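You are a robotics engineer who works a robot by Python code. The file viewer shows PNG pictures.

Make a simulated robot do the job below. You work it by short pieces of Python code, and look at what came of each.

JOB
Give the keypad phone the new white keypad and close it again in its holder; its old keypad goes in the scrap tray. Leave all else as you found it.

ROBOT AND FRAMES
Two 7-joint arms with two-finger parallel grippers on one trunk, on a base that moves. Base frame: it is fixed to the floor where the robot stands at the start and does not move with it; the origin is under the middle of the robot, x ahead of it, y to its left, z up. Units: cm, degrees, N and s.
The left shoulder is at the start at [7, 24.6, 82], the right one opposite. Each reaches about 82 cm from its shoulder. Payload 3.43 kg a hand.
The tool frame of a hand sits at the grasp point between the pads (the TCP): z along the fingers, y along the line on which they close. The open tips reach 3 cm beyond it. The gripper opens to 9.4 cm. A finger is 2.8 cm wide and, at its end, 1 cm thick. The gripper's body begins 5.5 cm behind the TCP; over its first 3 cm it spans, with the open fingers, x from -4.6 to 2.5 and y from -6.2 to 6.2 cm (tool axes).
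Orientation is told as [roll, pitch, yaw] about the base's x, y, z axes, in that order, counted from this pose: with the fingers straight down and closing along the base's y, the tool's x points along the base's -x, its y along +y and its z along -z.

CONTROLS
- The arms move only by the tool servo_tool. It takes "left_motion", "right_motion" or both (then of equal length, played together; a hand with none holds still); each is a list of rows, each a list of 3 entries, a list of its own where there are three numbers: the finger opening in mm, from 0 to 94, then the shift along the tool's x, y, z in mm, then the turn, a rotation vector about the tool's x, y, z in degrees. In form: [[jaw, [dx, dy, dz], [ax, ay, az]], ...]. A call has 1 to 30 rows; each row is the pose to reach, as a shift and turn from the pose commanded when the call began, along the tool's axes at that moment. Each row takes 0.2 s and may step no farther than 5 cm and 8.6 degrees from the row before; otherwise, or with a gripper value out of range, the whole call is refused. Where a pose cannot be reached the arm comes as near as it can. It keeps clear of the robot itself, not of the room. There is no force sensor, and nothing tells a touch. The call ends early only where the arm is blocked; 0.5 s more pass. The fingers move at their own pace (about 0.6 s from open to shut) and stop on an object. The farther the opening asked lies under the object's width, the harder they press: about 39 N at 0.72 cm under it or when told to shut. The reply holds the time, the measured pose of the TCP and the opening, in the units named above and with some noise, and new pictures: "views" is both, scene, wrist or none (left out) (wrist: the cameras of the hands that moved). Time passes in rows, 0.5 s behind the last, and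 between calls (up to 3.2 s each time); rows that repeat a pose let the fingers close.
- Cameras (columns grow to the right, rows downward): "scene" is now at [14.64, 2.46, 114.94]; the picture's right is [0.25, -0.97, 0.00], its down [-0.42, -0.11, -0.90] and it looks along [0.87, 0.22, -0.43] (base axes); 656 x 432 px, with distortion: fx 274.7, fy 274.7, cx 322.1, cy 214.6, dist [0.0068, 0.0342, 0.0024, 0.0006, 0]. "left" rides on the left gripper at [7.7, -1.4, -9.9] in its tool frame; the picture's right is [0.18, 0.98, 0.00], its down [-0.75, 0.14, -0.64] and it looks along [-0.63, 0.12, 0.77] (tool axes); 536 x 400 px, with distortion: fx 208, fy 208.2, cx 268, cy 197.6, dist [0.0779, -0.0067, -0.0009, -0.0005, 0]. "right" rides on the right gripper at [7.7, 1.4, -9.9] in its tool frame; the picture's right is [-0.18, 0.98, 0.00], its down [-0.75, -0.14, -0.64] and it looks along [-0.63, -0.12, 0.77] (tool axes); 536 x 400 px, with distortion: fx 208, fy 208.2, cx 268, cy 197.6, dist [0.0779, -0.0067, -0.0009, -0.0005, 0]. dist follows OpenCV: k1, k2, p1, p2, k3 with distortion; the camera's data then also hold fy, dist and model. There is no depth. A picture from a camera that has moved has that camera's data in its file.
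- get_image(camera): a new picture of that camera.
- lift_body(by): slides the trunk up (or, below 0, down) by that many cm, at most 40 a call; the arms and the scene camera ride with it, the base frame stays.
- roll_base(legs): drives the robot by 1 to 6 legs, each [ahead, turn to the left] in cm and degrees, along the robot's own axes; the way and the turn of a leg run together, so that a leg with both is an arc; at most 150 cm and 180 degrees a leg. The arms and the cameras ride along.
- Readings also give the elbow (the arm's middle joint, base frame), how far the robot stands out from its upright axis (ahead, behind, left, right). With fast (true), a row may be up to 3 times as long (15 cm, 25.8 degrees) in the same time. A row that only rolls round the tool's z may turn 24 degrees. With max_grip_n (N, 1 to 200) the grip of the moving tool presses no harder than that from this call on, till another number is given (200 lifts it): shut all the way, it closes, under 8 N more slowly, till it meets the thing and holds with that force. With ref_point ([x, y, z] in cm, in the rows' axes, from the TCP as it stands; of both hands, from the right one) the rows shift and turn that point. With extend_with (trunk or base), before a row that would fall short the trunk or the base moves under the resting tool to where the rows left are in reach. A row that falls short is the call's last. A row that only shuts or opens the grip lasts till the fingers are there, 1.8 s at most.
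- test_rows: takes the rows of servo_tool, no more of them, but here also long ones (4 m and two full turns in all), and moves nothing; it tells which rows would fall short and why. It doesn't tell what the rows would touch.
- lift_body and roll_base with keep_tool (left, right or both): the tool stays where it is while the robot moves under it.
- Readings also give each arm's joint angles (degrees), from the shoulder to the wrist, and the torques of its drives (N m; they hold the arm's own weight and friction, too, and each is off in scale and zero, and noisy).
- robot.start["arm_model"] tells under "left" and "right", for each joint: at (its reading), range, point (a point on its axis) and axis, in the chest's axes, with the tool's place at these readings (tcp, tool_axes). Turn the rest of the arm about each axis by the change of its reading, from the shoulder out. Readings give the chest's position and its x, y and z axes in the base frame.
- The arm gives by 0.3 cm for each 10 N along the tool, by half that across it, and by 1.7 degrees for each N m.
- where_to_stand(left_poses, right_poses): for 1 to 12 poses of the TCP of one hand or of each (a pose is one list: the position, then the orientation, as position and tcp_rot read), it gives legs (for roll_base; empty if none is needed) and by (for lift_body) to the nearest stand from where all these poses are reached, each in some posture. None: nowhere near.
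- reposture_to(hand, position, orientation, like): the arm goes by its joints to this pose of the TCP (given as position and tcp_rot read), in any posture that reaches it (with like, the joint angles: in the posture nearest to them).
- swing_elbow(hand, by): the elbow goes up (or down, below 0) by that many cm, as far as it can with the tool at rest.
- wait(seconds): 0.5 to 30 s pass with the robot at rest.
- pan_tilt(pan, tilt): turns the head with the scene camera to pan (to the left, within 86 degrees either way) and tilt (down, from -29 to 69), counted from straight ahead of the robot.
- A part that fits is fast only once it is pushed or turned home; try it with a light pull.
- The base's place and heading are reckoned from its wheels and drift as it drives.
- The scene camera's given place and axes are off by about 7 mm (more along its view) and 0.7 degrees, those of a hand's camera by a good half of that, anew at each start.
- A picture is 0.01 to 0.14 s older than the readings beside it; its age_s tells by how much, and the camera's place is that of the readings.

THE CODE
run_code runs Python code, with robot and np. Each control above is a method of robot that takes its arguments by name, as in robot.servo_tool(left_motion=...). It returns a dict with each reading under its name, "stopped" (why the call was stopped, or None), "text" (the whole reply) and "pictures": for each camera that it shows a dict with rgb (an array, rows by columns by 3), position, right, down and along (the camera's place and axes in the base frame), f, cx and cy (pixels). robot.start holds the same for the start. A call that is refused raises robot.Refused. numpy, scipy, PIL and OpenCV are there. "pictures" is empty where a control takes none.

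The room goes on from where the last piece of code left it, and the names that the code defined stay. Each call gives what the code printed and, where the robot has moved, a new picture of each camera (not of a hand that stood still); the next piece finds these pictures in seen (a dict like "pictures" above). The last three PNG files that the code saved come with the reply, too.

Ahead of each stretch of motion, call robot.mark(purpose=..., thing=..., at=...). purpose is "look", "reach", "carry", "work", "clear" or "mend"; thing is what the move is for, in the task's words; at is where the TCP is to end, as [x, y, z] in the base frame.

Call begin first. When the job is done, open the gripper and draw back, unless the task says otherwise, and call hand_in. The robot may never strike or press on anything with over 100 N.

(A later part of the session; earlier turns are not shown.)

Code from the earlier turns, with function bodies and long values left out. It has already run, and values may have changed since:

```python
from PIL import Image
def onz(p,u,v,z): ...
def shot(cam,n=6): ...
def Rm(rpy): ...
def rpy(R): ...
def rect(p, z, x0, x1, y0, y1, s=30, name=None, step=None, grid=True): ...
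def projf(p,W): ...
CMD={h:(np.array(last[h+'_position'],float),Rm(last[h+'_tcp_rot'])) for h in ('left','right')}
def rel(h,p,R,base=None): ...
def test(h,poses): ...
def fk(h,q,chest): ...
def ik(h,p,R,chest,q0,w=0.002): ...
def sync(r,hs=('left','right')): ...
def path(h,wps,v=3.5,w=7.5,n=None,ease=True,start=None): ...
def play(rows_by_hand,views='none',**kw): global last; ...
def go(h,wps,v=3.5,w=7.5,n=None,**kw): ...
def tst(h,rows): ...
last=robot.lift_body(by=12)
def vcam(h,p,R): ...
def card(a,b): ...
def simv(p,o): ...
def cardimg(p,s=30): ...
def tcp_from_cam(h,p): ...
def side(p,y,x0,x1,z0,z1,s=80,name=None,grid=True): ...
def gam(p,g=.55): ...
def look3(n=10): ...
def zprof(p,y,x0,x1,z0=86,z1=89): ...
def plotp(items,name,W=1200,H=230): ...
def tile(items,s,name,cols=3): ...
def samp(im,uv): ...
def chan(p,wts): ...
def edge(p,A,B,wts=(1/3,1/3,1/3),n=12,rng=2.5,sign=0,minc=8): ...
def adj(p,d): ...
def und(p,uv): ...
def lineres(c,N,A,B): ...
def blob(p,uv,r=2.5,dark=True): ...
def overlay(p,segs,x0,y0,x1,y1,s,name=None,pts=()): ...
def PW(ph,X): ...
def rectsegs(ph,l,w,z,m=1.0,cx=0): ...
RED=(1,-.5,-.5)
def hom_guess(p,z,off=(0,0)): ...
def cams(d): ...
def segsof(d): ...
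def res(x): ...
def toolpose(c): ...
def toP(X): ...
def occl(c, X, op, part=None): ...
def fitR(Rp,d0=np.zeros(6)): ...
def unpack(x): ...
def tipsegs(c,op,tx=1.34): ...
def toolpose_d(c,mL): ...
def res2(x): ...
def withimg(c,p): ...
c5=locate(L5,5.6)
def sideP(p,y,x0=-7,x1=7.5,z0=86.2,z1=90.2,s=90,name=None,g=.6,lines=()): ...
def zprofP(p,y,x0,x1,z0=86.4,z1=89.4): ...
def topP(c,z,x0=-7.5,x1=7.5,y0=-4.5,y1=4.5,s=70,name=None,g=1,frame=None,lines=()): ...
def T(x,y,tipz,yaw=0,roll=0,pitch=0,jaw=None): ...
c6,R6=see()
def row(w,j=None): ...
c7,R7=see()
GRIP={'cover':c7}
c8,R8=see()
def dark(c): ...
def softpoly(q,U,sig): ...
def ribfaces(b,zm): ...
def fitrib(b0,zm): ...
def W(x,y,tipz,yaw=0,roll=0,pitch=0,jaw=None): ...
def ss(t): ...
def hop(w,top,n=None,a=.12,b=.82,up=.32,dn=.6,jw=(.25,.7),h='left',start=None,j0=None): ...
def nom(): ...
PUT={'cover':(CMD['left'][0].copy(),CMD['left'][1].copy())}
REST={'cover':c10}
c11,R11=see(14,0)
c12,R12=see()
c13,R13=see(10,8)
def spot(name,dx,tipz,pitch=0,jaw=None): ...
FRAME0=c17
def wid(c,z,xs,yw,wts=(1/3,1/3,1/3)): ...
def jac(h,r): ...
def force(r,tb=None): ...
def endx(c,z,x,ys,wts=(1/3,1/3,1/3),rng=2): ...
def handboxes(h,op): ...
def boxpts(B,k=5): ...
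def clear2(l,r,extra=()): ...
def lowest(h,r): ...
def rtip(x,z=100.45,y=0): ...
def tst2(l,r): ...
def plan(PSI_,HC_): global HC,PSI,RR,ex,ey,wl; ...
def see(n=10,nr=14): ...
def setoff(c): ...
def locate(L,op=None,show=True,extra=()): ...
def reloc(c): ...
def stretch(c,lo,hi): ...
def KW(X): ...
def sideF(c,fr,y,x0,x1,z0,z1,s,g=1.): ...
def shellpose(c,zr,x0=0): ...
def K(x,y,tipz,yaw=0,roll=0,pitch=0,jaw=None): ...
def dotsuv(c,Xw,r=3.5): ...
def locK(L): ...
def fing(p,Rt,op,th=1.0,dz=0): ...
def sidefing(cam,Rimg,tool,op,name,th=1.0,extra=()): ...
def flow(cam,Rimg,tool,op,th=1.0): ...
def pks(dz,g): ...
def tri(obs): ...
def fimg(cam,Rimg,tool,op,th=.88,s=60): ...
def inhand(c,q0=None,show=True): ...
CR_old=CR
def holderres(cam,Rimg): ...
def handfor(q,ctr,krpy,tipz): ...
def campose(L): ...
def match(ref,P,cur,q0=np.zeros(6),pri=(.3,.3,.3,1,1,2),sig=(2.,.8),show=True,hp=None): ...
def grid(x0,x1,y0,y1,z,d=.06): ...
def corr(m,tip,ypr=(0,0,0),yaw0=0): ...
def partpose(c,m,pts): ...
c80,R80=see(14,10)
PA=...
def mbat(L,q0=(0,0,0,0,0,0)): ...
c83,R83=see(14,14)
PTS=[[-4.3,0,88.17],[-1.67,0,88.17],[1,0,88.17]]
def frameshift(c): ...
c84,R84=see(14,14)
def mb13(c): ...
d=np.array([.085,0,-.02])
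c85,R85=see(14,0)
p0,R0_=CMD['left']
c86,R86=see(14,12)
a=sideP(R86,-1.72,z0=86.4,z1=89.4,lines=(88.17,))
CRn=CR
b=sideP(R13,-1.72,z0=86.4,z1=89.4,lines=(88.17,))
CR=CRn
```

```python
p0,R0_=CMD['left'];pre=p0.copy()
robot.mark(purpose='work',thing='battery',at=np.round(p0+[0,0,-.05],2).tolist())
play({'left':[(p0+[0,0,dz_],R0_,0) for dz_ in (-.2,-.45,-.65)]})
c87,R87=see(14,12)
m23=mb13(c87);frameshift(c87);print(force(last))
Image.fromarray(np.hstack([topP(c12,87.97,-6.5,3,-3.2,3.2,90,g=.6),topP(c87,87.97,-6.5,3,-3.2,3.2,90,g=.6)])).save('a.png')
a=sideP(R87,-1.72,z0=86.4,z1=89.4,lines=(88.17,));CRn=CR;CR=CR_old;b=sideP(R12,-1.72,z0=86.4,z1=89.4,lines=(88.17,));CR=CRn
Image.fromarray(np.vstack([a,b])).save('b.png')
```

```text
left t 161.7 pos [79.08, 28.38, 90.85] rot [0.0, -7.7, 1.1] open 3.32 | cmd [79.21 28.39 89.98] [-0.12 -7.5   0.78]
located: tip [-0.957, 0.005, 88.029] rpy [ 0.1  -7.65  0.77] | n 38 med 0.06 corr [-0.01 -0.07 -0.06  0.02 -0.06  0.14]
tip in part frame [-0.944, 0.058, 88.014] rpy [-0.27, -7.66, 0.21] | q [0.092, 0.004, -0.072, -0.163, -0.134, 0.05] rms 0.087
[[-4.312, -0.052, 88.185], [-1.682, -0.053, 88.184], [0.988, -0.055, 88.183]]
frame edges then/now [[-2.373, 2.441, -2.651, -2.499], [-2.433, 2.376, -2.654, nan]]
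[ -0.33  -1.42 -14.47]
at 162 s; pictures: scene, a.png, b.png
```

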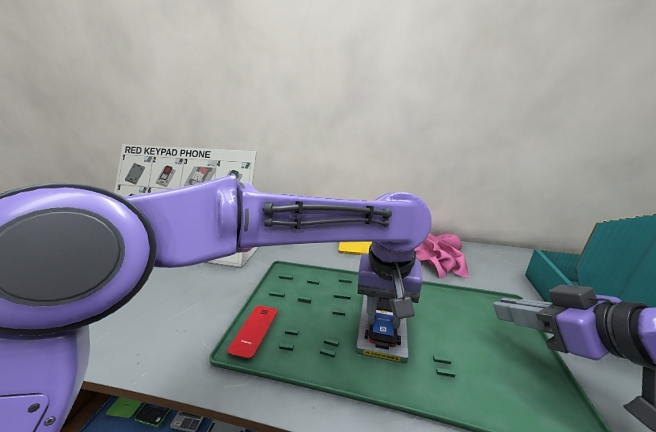

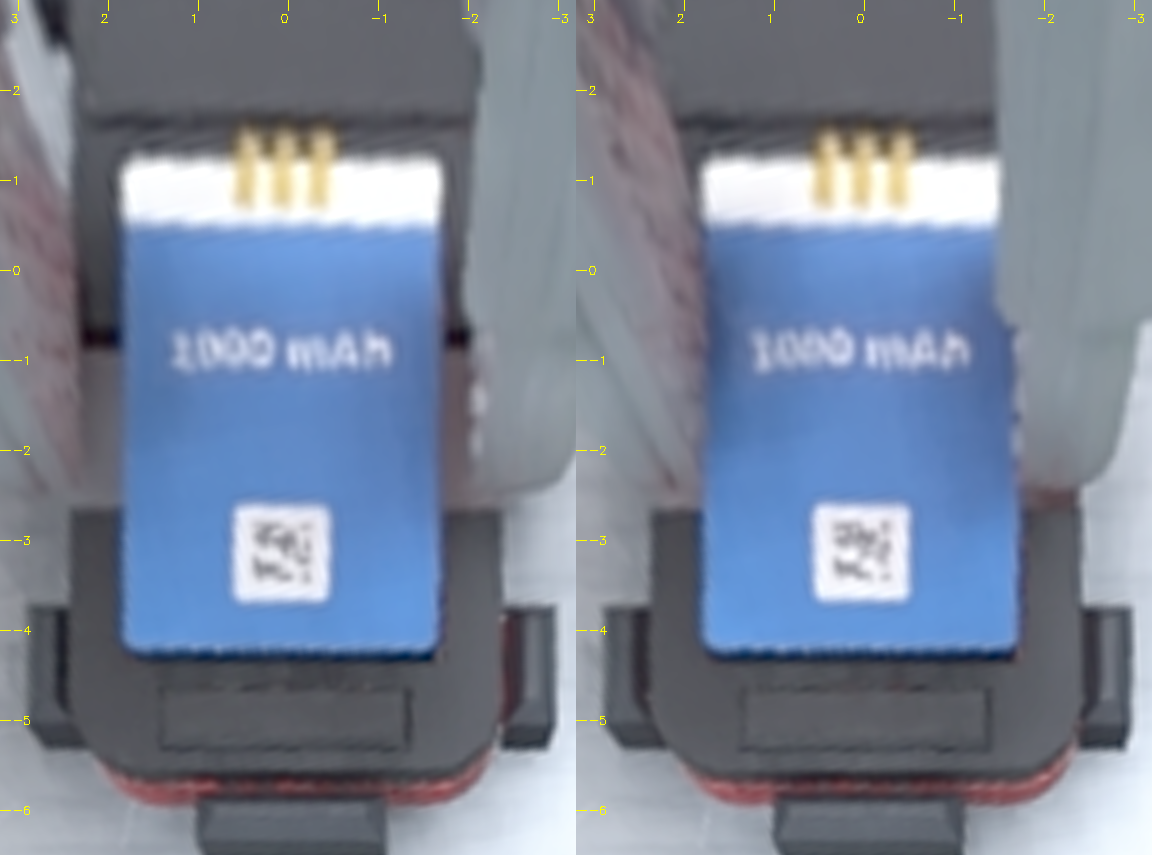

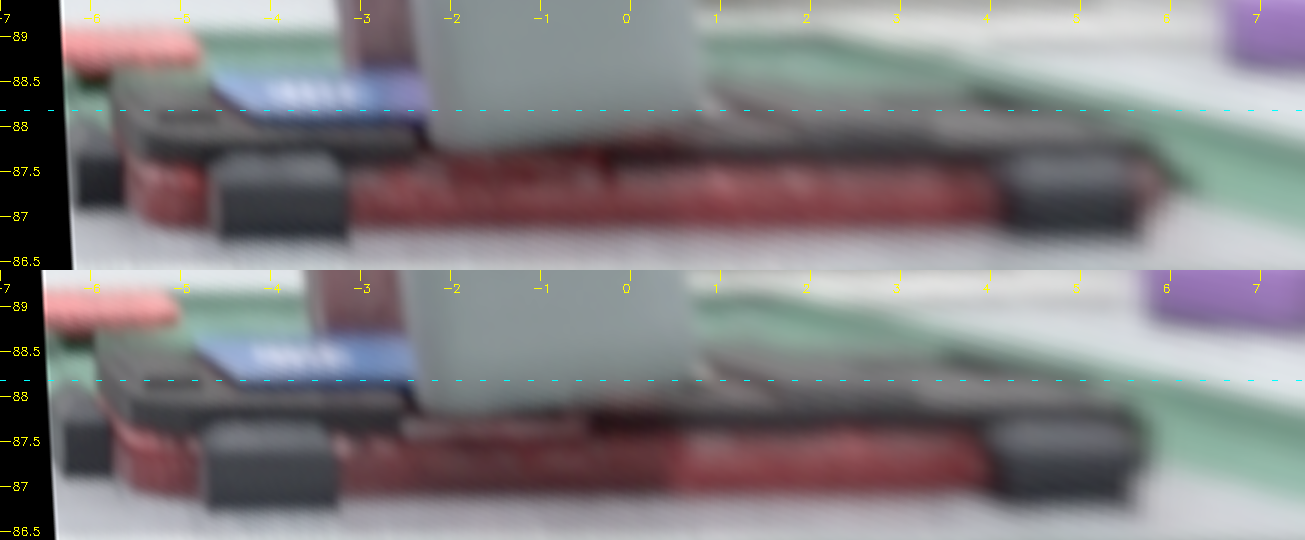

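```python
p0,R0_=CMD['left'];setoff(c86)
play({'left':[(pre,R0_,0),(pre,R0_,40)]})
c88,_=see(10,0);m24=mbat(c88);print(partpose(c88,m24,PTS).tolist())
rows=[(pre+[0,0,.5],R0_,40),(pre+[0,0,.95],R0_,40)]
rows+=[row(T(-1.3,-.03,88.9,pitch=-3.7),14),row(T(-1.65,-.03,88.8),14),row(T(-1.65,-.03,88.7),14)]+[row(T(-1.65,-.03,z_),14) for z_ in (88.35,87.95,87.6)]
robot.mark(purpose='work',thing='battery',at=np.round(T(-1.65,-.03,88.2)[0],2).tolist())
play({'left':rows})
c89,R89=see(14,12);print(force(last))
sideP(R89,-1.72,z0=86.4,z1=89.4,lines=(88.17,),name='b.png');
```

```text
left t 162.3 pos [79.19, 28.46, 90.78] rot [0.0, -7.8, 1.0] open 4.03 | cmd [79.21 28.39 90.63] [-0.12 -7.5   0.78]
located: tip [-0.94, 0.189, 87.987] rpy [ 0.2  -7.6   0.72] | n 36 med 0.06 corr [ 0.07  0.   -0.03  0.01  0.01  0.23]
tip in part frame [-0.911, 0.325, 87.951] rpy [0.22, -7.88, -0.09] | q [0.14, 0.222, -0.161, 0.346, -0.344, -0.171] rms 0.123
[[-4.326, -0.145, 88.223], [-1.696, -0.138, 88.209], [0.974, -0.131, 88.196]]
left t 164.2 pos [78.82, 28.46, 91.12] rot [-0.4, -0.4, 0.5] open 1.61 | cmd [78.89 28.36 90.21] [-0.17 -0.02  0.66]
located: tip [-1.608, 0.051, 88.226] rpy [-0.24 -0.37  0.36] | n 42 med 0.03 corr [-0.02 -0.06  0.08  0.01 -0.07  0.12]
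[ -3.95  -0.13 -13.72]
at 164 s; pictures: scene, left, b.png
```

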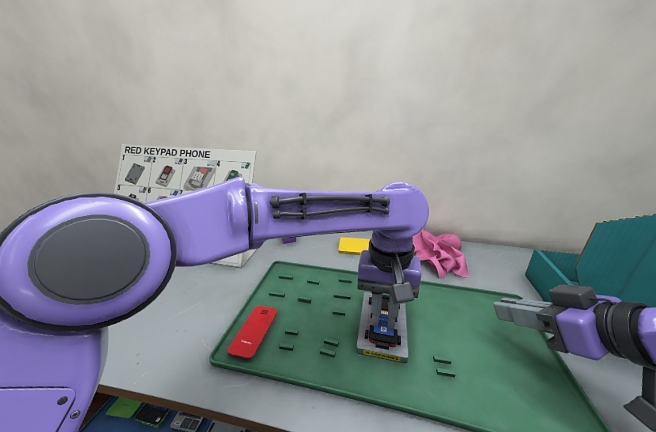

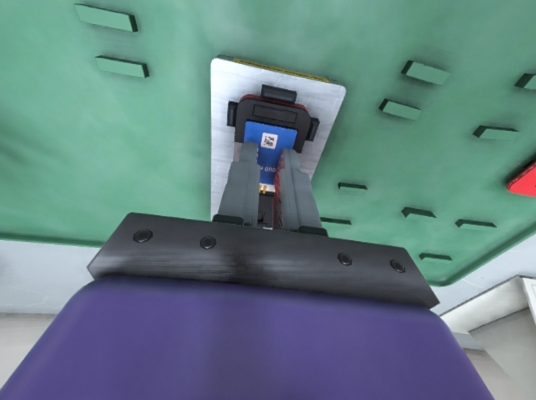

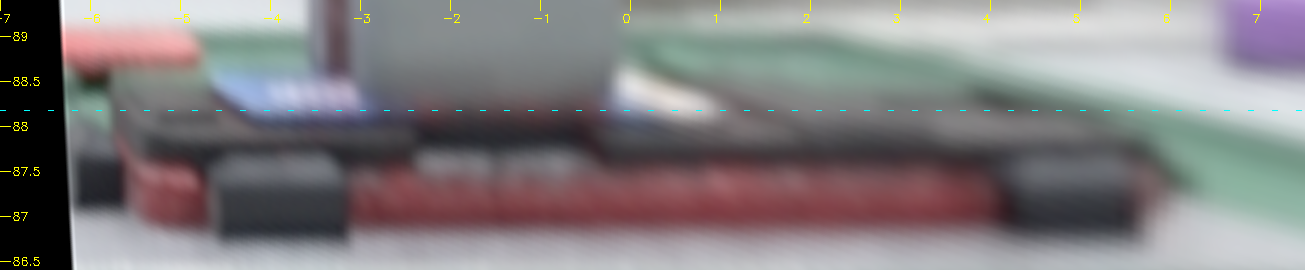

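```python
def fr_edges(v,z=87.97): return np.round([*wid(v,z,(-3.4,-2.8),2.4),*wid(v,z,(-4.9,-4.0),2.4),endx(v,z,-2.665,(2.0,2.3)),endx(v,z,-2.665,(-2.3,-2.0))],3).tolist()
for v in (c11,c12,FRAME0,c80,c88,c89): print(fr_edges(v))
Image.fromarray(np.hstack([topP(v,87.97,-6.5,6.2,-3.2,3.2,70,g=.6) for v in (c11,c88,c89)])).save('a.png')
pc,Rc=PUT['cover']
robot.mark(purpose='reach',thing='back cover',at=np.round(pc,2).tolist())
play({'left':hop((pc+[0,0,.25],Rc,57),92.6,n=15,a=.15,b=.8,up=.3,dn=.62,jw=(.2,.6))})
L90=shot('left',12);S90=shot('scene',16)
gc=GRIP['cover'];print(toP(gc['tool'][0]+gc['tool'][1]@[0,0,3]),rpy(gc['tool'][1]))
Image.fromarray(np.vstack([np.hstack([REST['cover']['rgb'],L90['rgb']]),np.hstack([gc['rgb'],c6['rgb']])])).save('b.png')
overlay(S90,[],340,280,440,380,9,name='c.png');
```

```text
[-2.38, 2.428, -2.383, 2.427, -2.662, -2.665]
[-2.39, 2.43, -2.388, 2.436, -2.646, -2.648]
[-2.363, 2.447, -2.359, 2.442, -2.65, -2.663]
[-2.421, 2.389, -2.414, 2.382, -2.657, -2.653]
[-2.452, 2.359, -2.447, 2.364, -2.643, -2.632]
[-2.441, 2.36, -2.424, 2.363, -2.672, -2.664]
left t 167.6 pos [73.3, 51.36, 89.45] rot [-0.2, -0.2, -1.1] open 5.71 | cmd [73.17 51.2  89.21] [-0.12 -0.   -0.98]
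[ 0.   -0.04 88.09] [ 0.11 -0.24  0.64]
at 168 s; pictures: scene, left, a.png, b.png, c.png
```

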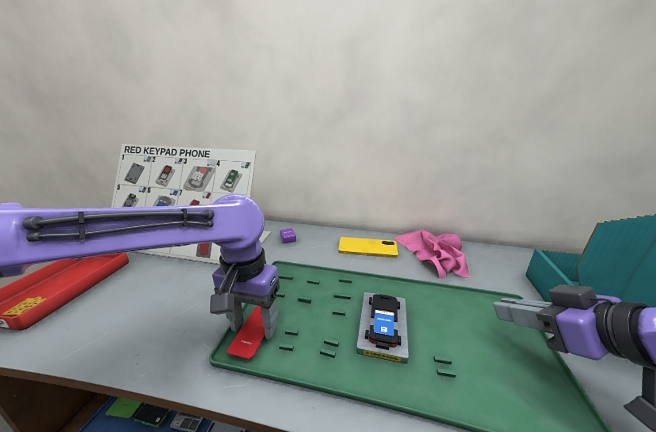

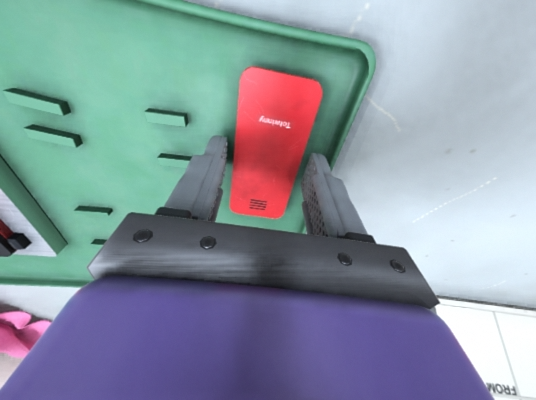

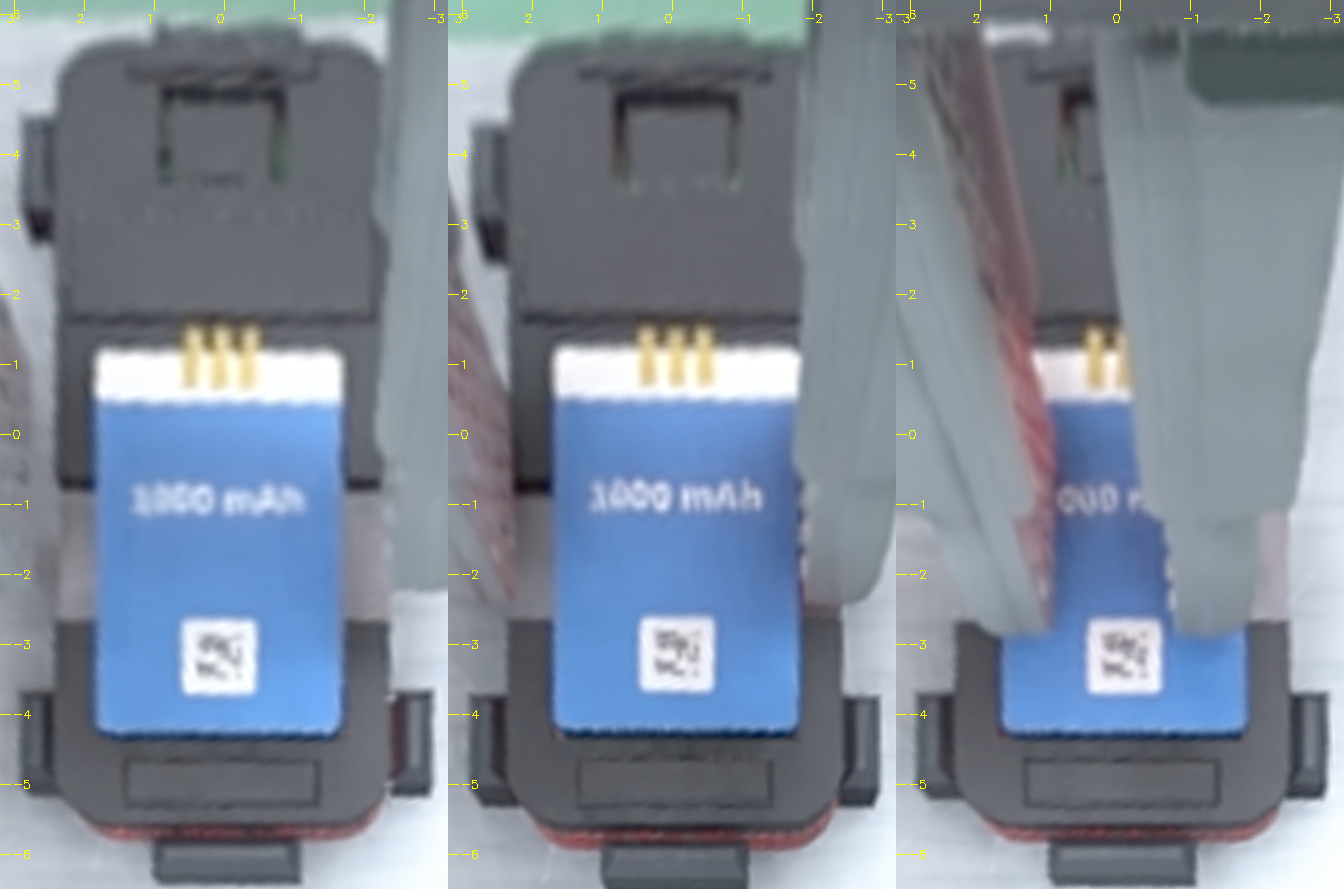

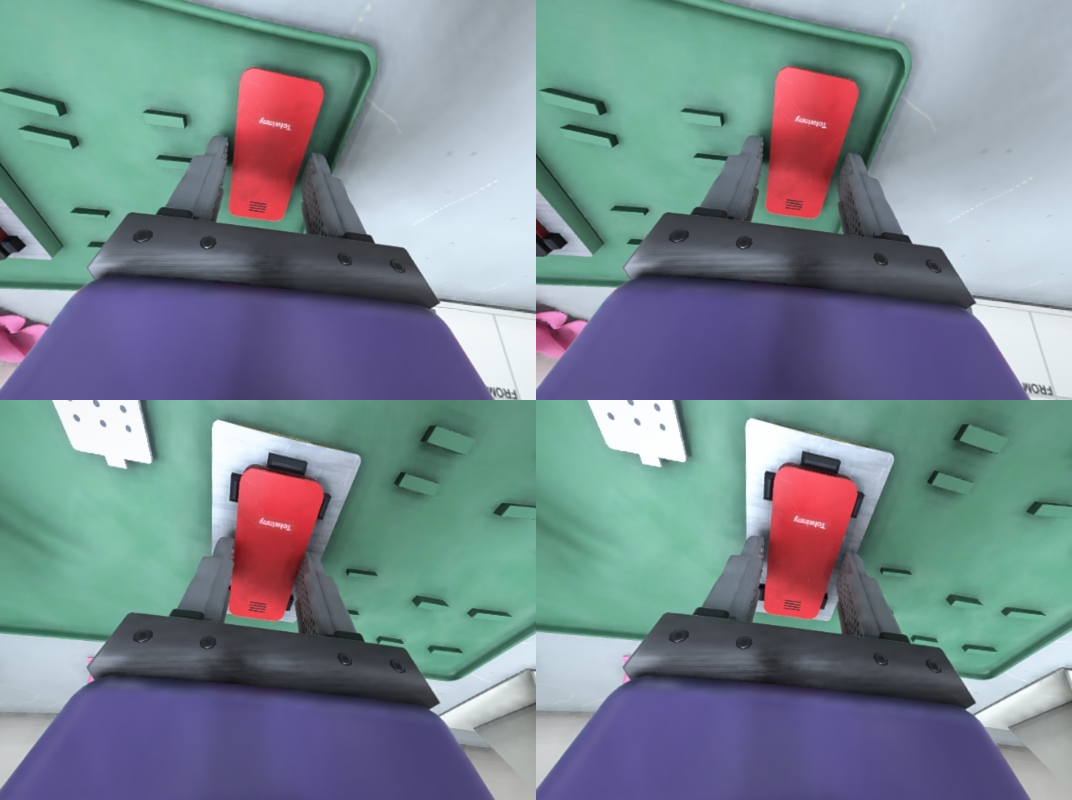

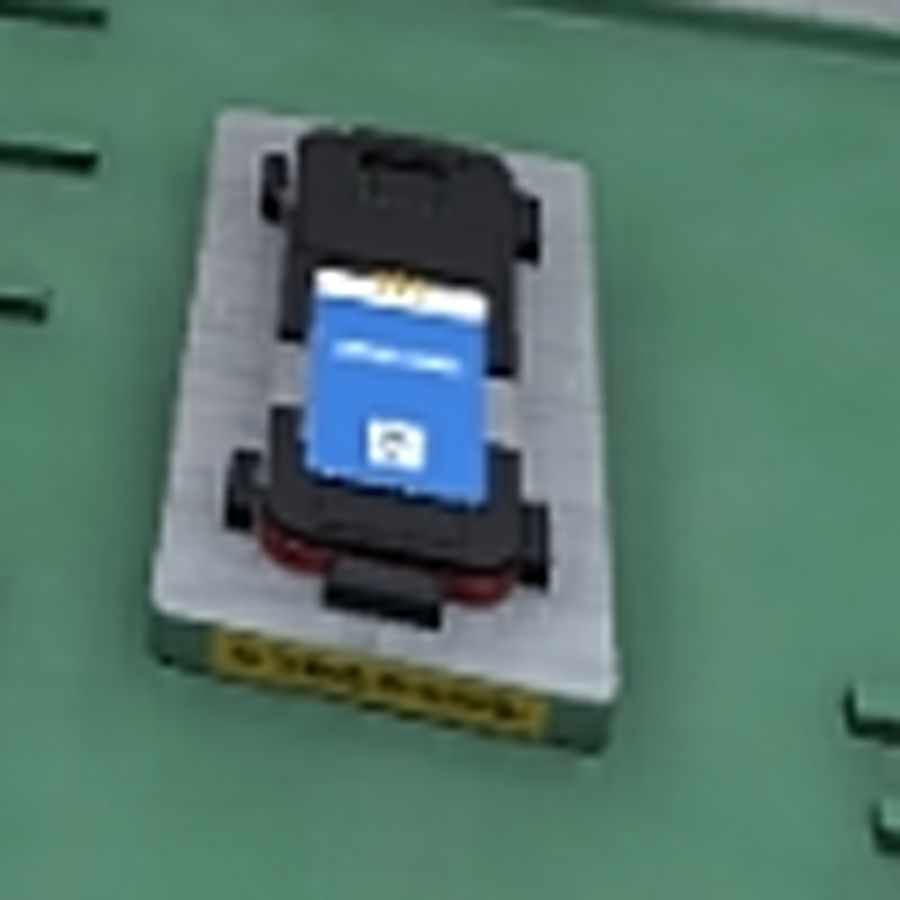

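```python
Image.fromarray(np.hstack([topP(v,88.35,-6.2,6.2,-3.2,3.2,70,g=.8) for v in (c5,c6,c7)])).save('a.png')
def cv_edges(v,z=88.35): return np.round([*wid(v,z,(-3.3,-1.8),2.41,RED),*wid(v,z,(1.5,2.8),2.41,RED),endx(v,z,-5.62,(-1,1)),endx(v,z,5.62,(-1,1),RED)],3).tolist()
for v in (c5,c6,c7): print(cv_edges(v))
```

```text
[-2.409, 2.408, -2.429, 2.405, -5.614, 5.623]
[-2.405, 2.416, -2.419, 2.417, -5.617, 5.627]
[-2.446, 2.392, -2.449, 2.385, -5.6, 5.686]
at 168 s; pictures: a.png
```

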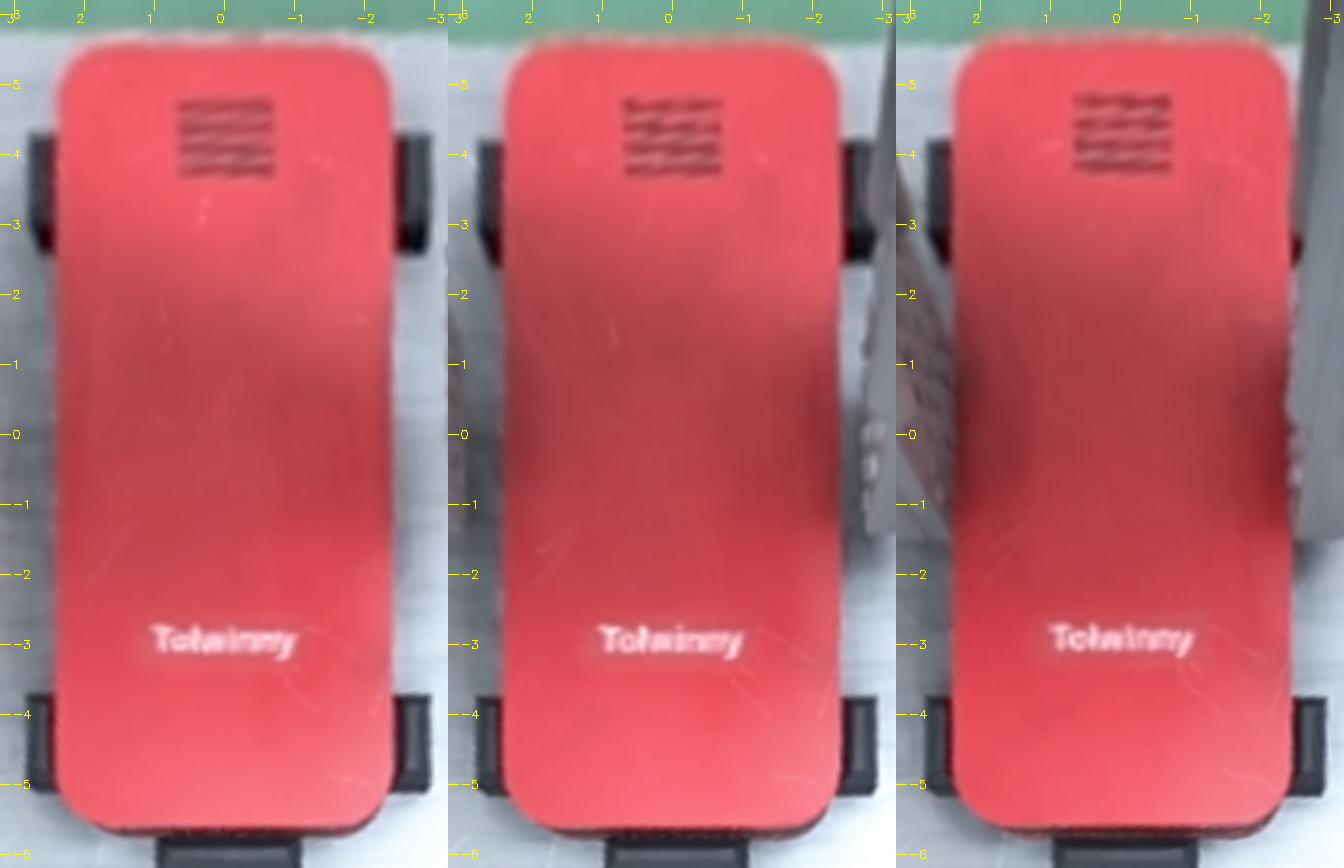

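```python
PC=np.vstack([grid(-3.35,-2.5,-1.25,1.25,88.35,.03),grid(3.4,5.05,-.95,.95,88.35,.04)])
def mcov(L,q0=(0,0,0,0,0,0),ref=None): return match(ref or c6,PC,L,q0=np.array(q0,float),sig=(2,1.2,.7),hp=5,pri=(.3,.3,.3,.15,.15,2))
m25=mcov(L90);print(cv_edges(m25));m26=mcov(REST['cover'],[0,-.1,-.1,0,0,0]);print(cv_edges(m26));m27=mcov(c7,[0,-.1,-.1,0,0,0]);print(cv_edges(m27))
Image.fromarray(np.hstack([topP(v,88.35,-6.2,6.2,-3.2,3.2,70,g=.8) for v in (c6,m25)])).save('a.png')
```

```text
tip in part frame [-0.003, -0.007, 88.392] rpy [0.21, 0.04, -0.28] | q [-0.032, -0.118, 0.162, 0.181, 0.273, -0.332] rms 0.189
[-2.42, 2.436, -2.416, 2.436, -5.615, 5.635]
tip in part frame [-0.048, -0.019, 88.176] rpy [0.72, 0.82, -0.1] | q [-0.077, -0.131, -0.053, 0.673, 1.059, -0.157] rms 0.234
[-2.427, 2.455, -2.427, 2.431, -5.627, 5.623]
tip in part frame [-0.044, -0.013, 88.123] rpy [0.81, 0.27, -0.05] | q [-0.073, -0.124, -0.106, 0.769, 0.515, -0.101] rms 0.213
[-2.419, 2.445, -2.421, 2.426, -5.635, 5.619]
at 168 s; pictures: a.png
```

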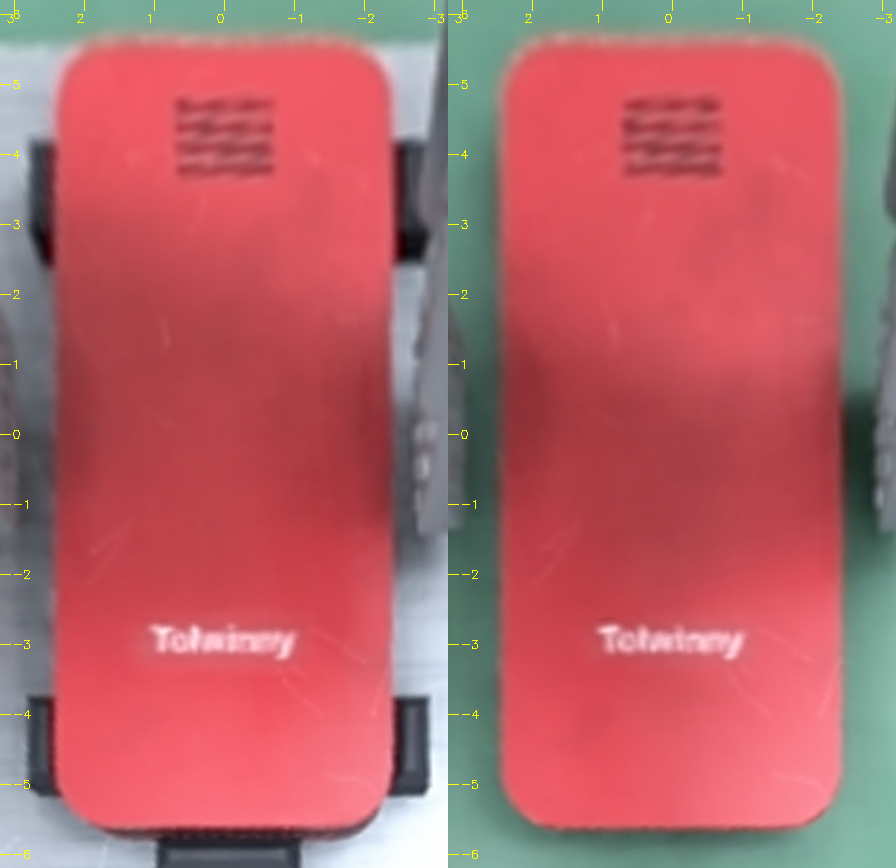

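```python
p1,R1_=corr(m25,(-0.02,0.0,88.16),(0,0,.15),-1.8)
play({'left':[(p1,R1_,57),(p1,R1_,57),(p1,R1_,0)]},max_grip_n=24)
L91=shot('left',12);m28=mcov(L91,[0,-.1,-.1,0,0,0]);print(cv_edges(m28))
```

```text
left t 168.9 pos [73.07, 51.25, 89.11] rot [-0.3, -0.1, -0.6] open 4.72 | cmd [73.15 51.21 88.98] [-0.12 -0.   -0.83]
tip in part frame [-0.123, -0.018, 88.174] rpy [0.87, 0.25, -0.03] | q [-0.152, -0.131, -0.055, 0.831, 0.489, -0.076] rms 0.191
[-2.428, 2.446, -2.424, 2.423, -5.624, 5.636]
at 169 s; pictures: scene, left
```

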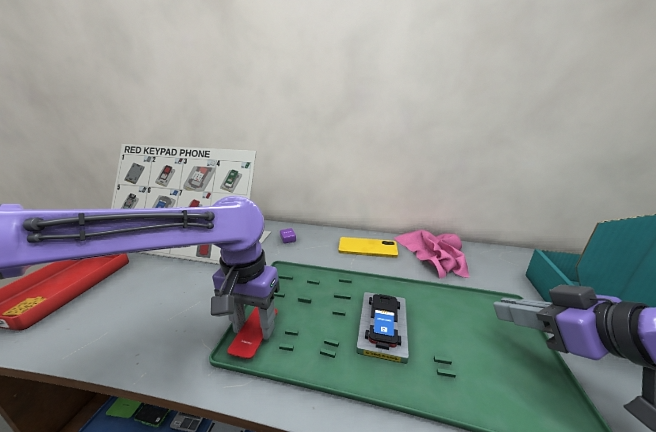

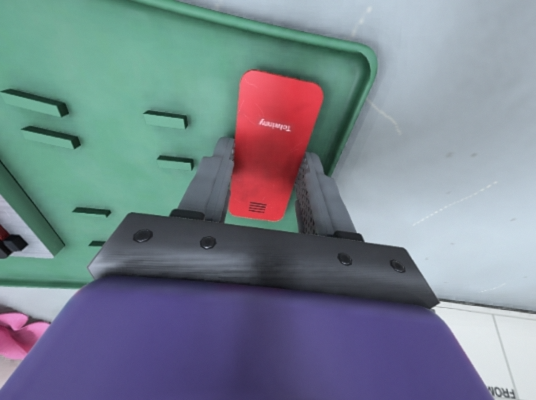

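```python
nom()
w=T(-0.1,-0.07,88.85,jaw=0)
robot.mark(purpose='carry',thing='back cover',at=np.round(T(-.1,-.07,88.13)[0],2).tolist())
play({'left':hop(w,92.6,n=16,a=.15,b=.8,up=.3,dn=.65)})
c92,R92=see(14,14)
PTC=[[-5,0,88.35],[0,0,88.35],[5,0,88.35]]
m29=mcov(c92,[-.15,-.1,-.1,0,0,0]);print(cv_edges(m29),partpose(c92,m29,PTC).tolist())
m30=mcov(c92,[-.1,0,0,0,0,0],ref=c7);print(cv_edges(m30),partpose(c92,m30,PTC).tolist())
a=sideP(R92,-2.4,z0=86.4,z1=89.9,lines=(87.97,88.35));CRn=CR;CR=CR_old;b=sideP(R8,-2.4,z0=86.4,z1=89.9,lines=(87.97,88.35));c_=sideP(R6,-2.4,z0=86.4,z1=89.9,lines=(87.97,88.35));CR=CRn
Image.fromarray(np.vstack([a,b,c_])).save('b.png')
```

```text
left t 172.4 pos [80.4, 28.4, 91.85] rot [0.0, 0.0, 1.0] open 4.72 | cmd [80.32 28.32 91.61] [-0.12  0.    0.87]
located: tip [-0.158, -0.027, 88.933] rpy [0.12 0.02 0.73] | n 39 med 0.06 corr [-0.02 -0.1   0.14  0.05 -0.07  0.06]
tip in part frame [-0.104, -0.013, 88.137] rpy [0.65, 0.08, -0.01] | q [-0.133, -0.126, -0.092, 0.618, 0.325, -0.057] rms 0.171
[-2.409, 2.429, -2.433, 2.416, -5.64, 5.63] [[-5.054, -0.02, 89.14], [-0.054, -0.012, 89.146], [4.946, -0.003, 89.151]]
tip in part frame [-0.049, -0.028, 88.093] rpy [0.45, -0.48, 0.29] | q [-0.054, 0.015, 0.001, 0.346, -0.236, 0.295] rms 0.154
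[-2.432, 2.378, -2.437, 2.404, -5.603, 5.696] [[-5.105, 0.02, 89.233], [-0.106, 0.002, 89.19], [4.893, -0.015, 89.146]]
at 172 s; pictures: scene, left, b.png
```

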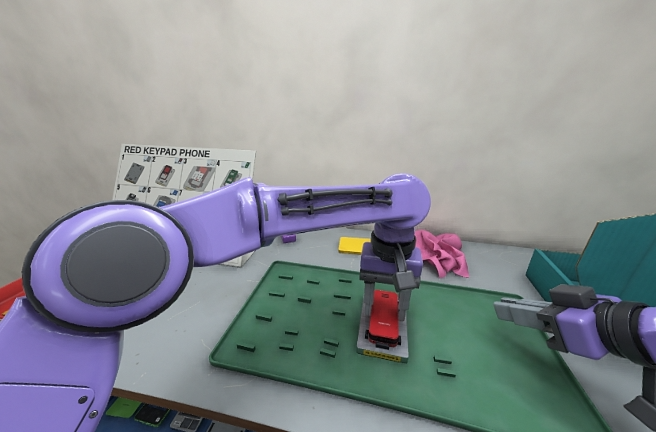

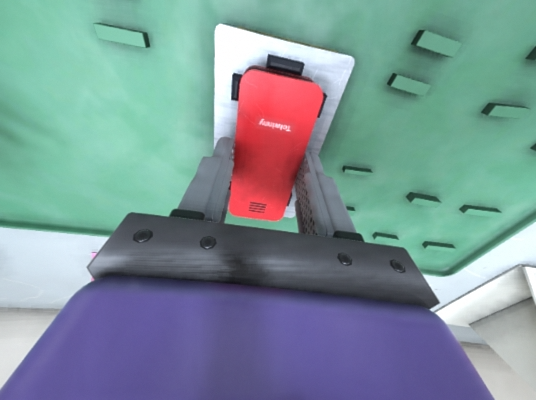

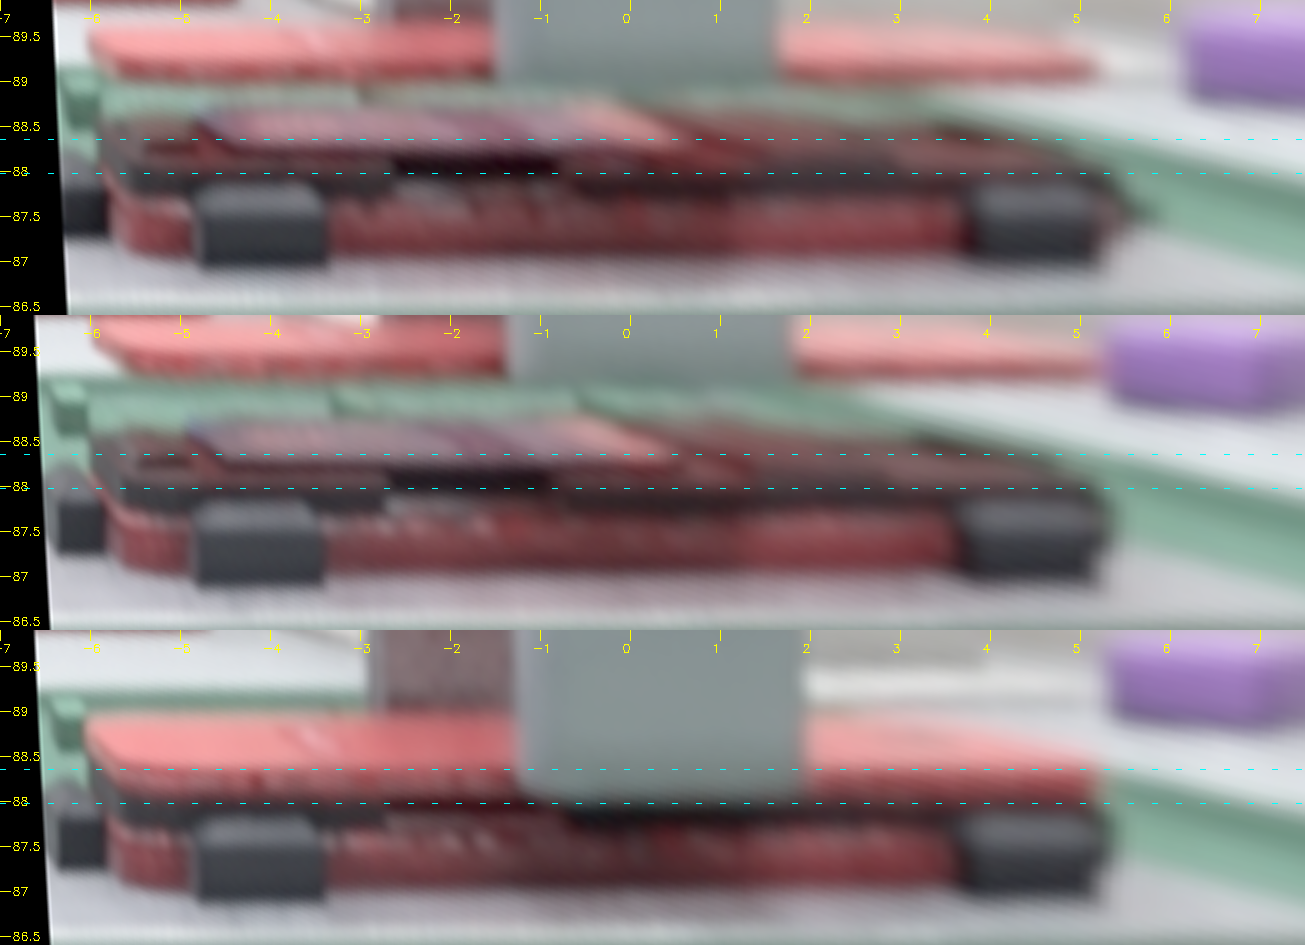

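```python
p0,R0_=CMD['left'];d=np.array([.09,-.02,0])
play({'left':[(p0+d*f_+[0,0,dz_],R0_,0) for f_,dz_ in ((.4,-.2),(.8,-.4),(1,-.52))]})
c93,R93=see(14,14)
m31=mcov(c93,[-.13,-.12,-.1,0,0,0]);print(cv_edges(m31),partpose(c93,m31,PTC).tolist())
a=sideP(R93,-2.4,z0=86.4,z1=89.9,lines=(87.97,88.35));CRn=CR;CR=CR_old;c_=sideP(R6,-2.4,z0=86.4,z1=89.9,lines=(87.97,88.35));CR=CRn
Image.fromarray(np.vstack([a,c_])).save('b.png')
```

```text
left t 173.4 pos [80.34, 28.34, 91.3] rot [0.1, 0.0, 1.0] open 4.72 | cmd [80.41 28.3  91.09] [-0.12  0.    0.87]
located: tip [-0.104, -0.027, 88.378] rpy [0.07 0.08 0.68] | n 41 med 0.06 corr [ 0.01 -0.07 -0.01 -0.   -0.03  0.05]
tip in part frame [-0.105, -0.013, 88.138] rpy [0.66, 0.08, 0.0] | q [-0.134, -0.125, -0.091, 0.623, 0.325, -0.047] rms 0.171
[-2.413, 2.427, -2.424, 2.417, -5.631, 5.63] [[-4.999, -0.015, 88.589], [0.001, -0.012, 88.589], [5.0, -0.009, 88.589]]
at 173 s; pictures: scene, left, b.png
```

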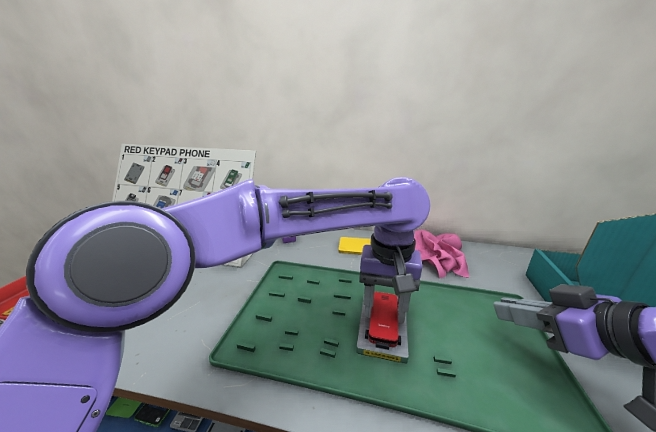

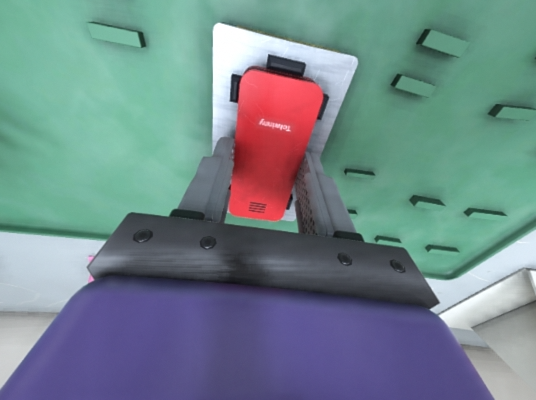

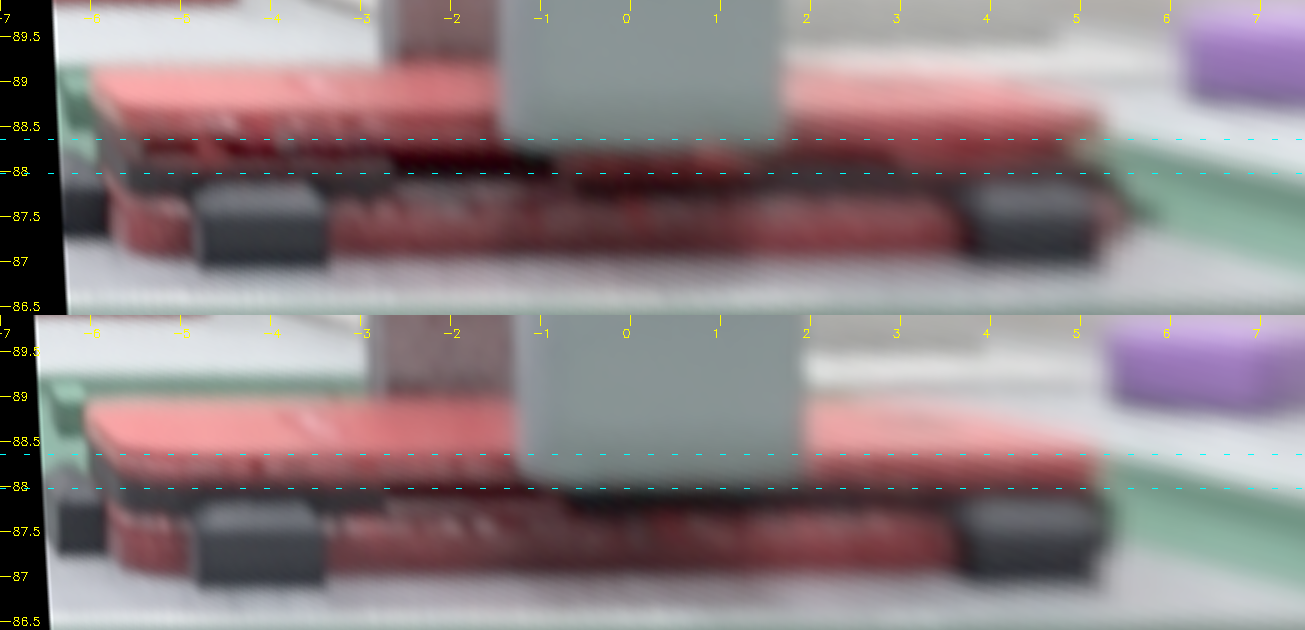

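```python
p0,R0_=CMD['left'];d=np.array([.015,-.035,0])
play({'left':[(p0+d*f_+[0,0,dz_],R0_,0) for f_,dz_ in ((1,-.08),(1,-.22))]})
c94,R94=see(14,14);print(force(last))
m32=mcov(c94,[-.13,-.12,-.1,0,0,0]);print(cv_edges(m32),partpose(c94,m32,PTC).tolist())
a=sideP(R94,-2.4,z0=86.4,z1=89.9,lines=(87.97,88.35));CRn=CR;CR=CR_old;c_=sideP(R6,-2.4,z0=86.4,z1=89.9,lines=(87.97,88.35));CR=CRn
Image.fromarray(np.vstack([a,c_])).save('b.png')
```

```text
left t 174.4 pos [80.49, 28.39, 91.05] rot [0.1, -0.1, 1.0] open 4.72 | cmd [80.43 28.26 90.87] [-0.12  0.    0.87]
located: tip [-0.091, -0.049, 88.204] rpy [ 0.02 -0.05  0.69] | n 36 med 0.06 corr [-0.02  0.03  0.02 -0.02 -0.23  0.07]
[-1.36 -1.03 -0.08]
tip in part frame [-0.105, -0.013, 88.138] rpy [0.67, 0.09, 0.0] | q [-0.134, -0.125, -0.091, 0.633, 0.327, -0.045] rms 0.17
[-2.411, 2.428, -2.423, 2.416, -5.627, 5.63] [[-4.987, -0.037, 88.404], [0.013, -0.034, 88.416], [5.013, -0.031, 88.427]]
at 174 s; pictures: scene, b.png
```

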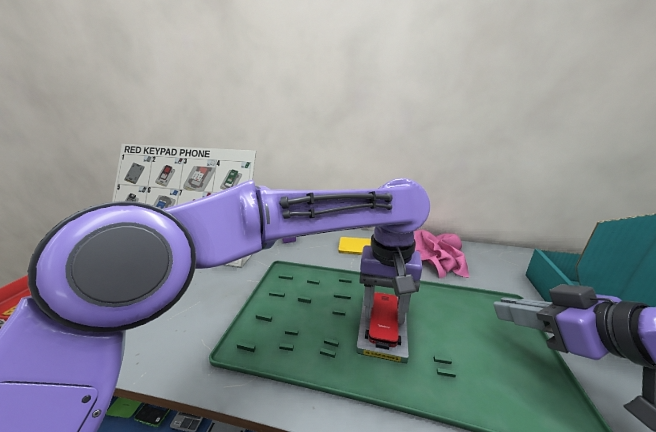

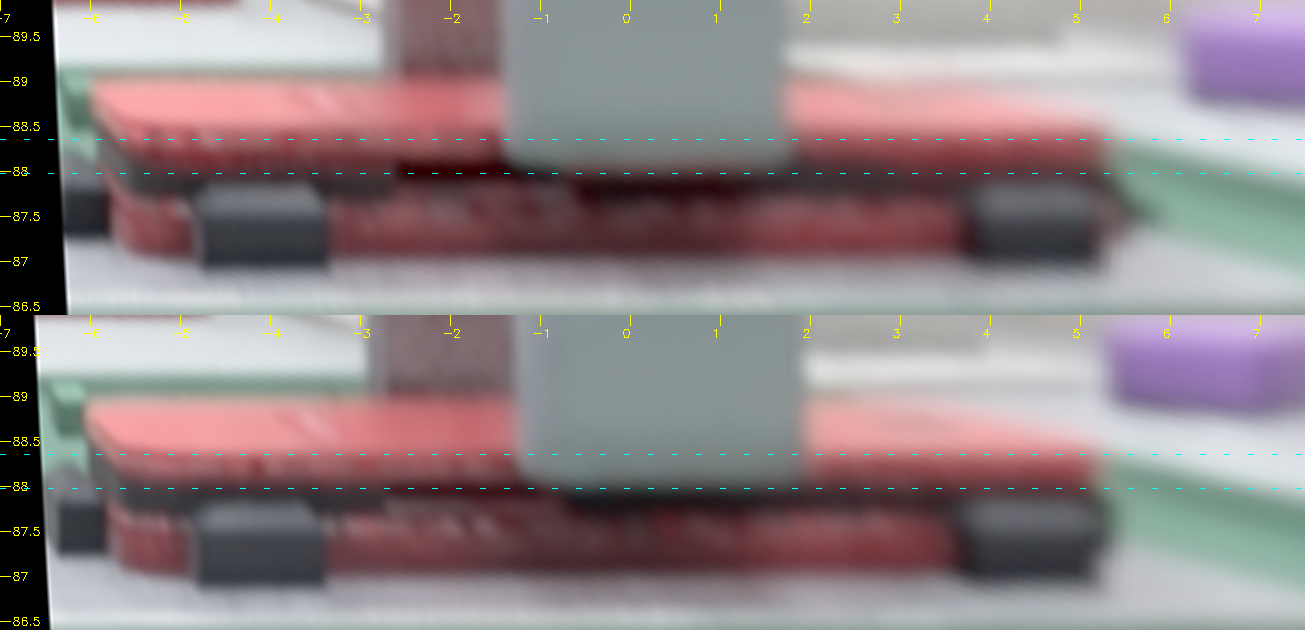

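```python
p0,R0_=CMD['left'];pre=p0.copy()
robot.mark(purpose='work',thing='back cover',at=np.round(p0+[0,0,-.1],2).tolist())
play({'left':[(p0+[0,-.01,dz_],R0_,0) for dz_ in (-.15,-.45,-.75,-1.0)]})
c95,R95=see(14,14);print(force(last))
m33=mcov(c95,[-.13,-.12,-.1,0,0,0]);print(cv_edges(m33),partpose(c95,m33,PTC).tolist())
a=sideP(R95,-2.4,z0=86.4,z1=89.9,lines=(87.97,88.35));CRn=CR;CR=CR_old;c_=sideP(R6,-2.4,z0=86.4,z1=89.9,lines=(87.97,88.35));CR=CRn
Image.fromarray(np.vstack([a,c_])).save('b.png')
```

```text
left t 175.5 pos [80.44, 28.26, 90.86] rot [0.1, -0.4, 1.0] open 4.72 | cmd [80.43 28.25 89.87] [-0.12  0.    0.87]
located: tip [-0.08, -0.047, 88.073] rpy [ 0.14 -0.26  0.75] | n 38 med 0.04 corr [ 0.   -0.07  0.    0.02 -0.05  0.15]
[ -4.62  -1.37 -17.23]
tip in part frame [-0.105, -0.014, 88.138] rpy [0.53, 0.08, -0.01] | q [-0.134, -0.126, -0.091, 0.493, 0.322, -0.059] rms 0.169
[-2.411, 2.429, -2.422, 2.414, -5.626, 5.63] [[-4.976, -0.041, 88.255], [0.023, -0.032, 88.285], [5.023, -0.022, 88.315]]
at 175 s; pictures: scene, b.png
```

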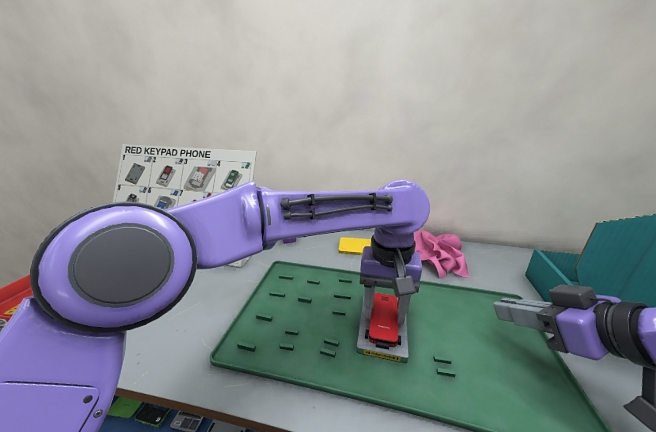

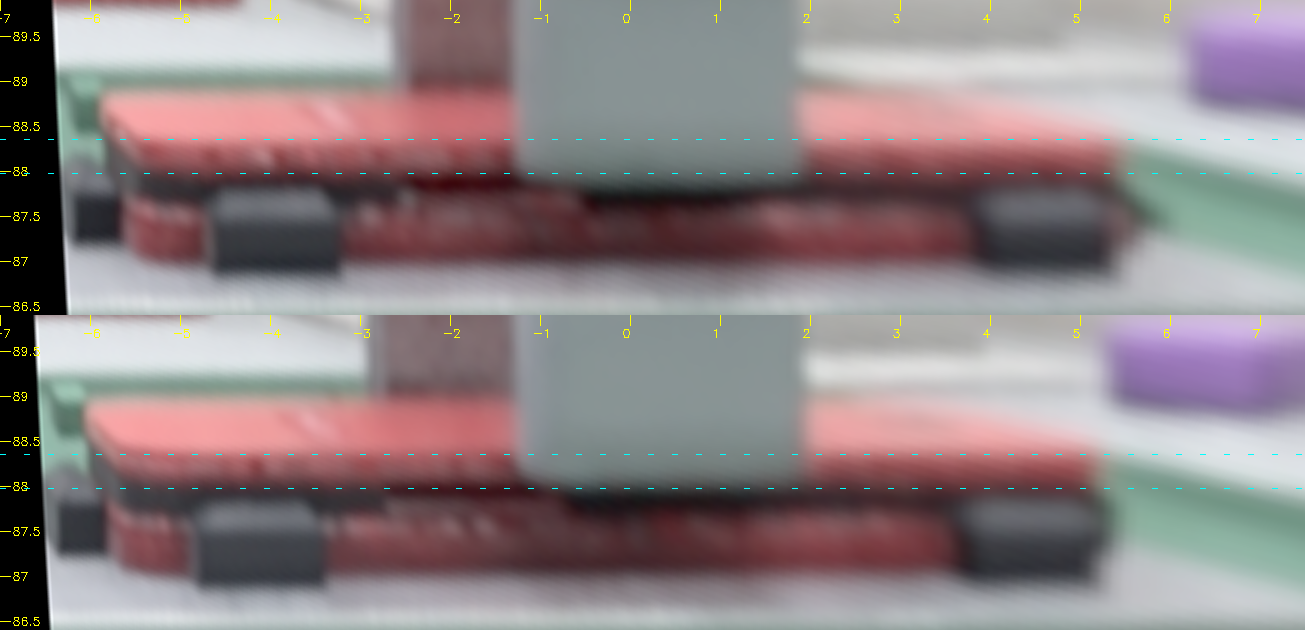

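```python
p0,R0_=CMD['left']
play({'left':[(np.r_[p0[:2],pre[2]+dz_],R0_,0) for dz_ in (-.5,-.1,.12,.3)]})
c96,R96=see(14,16);print(force(last))
m34=mcov(c96,[-.13,-.12,-.1,0,0,0]);print(cv_edges(m34),partpose(c96,m34,PTC).tolist())
Image.fromarray(np.vstack([sideP(r_,-2.4,z0=86.4,z1=89.4,lines=(87.97,88.35)) for r_ in (R96,R95,R93)])).save('b.png')
```

```text
left t 176.7 pos [80.47, 28.29, 91.17] rot [0.1, 0.0, 0.8] open 4.72 | cmd [80.43 28.25 91.17] [-0.12  0.    0.87]
located: tip [-0.069, -0.045, 88.363] rpy [0.16 0.01 0.73] | n 42 med 0.06 corr [ 0.01 -0.09  0.01  0.05 -0.09  0.09]
[-2.3  -0.9   3.44]
tip in part frame [-0.103, -0.013, 88.134] rpy [0.58, 0.03, -0.02] | q [-0.132, -0.126, -0.095, 0.541, 0.269, -0.071] rms 0.17
[-2.409, 2.426, -2.427, 2.413, -5.63, 5.632] [[-4.966, -0.04, 88.577], [0.034, -0.03, 88.579], [5.034, -0.021, 88.581]]
at 177 s; pictures: scene, b.png
```

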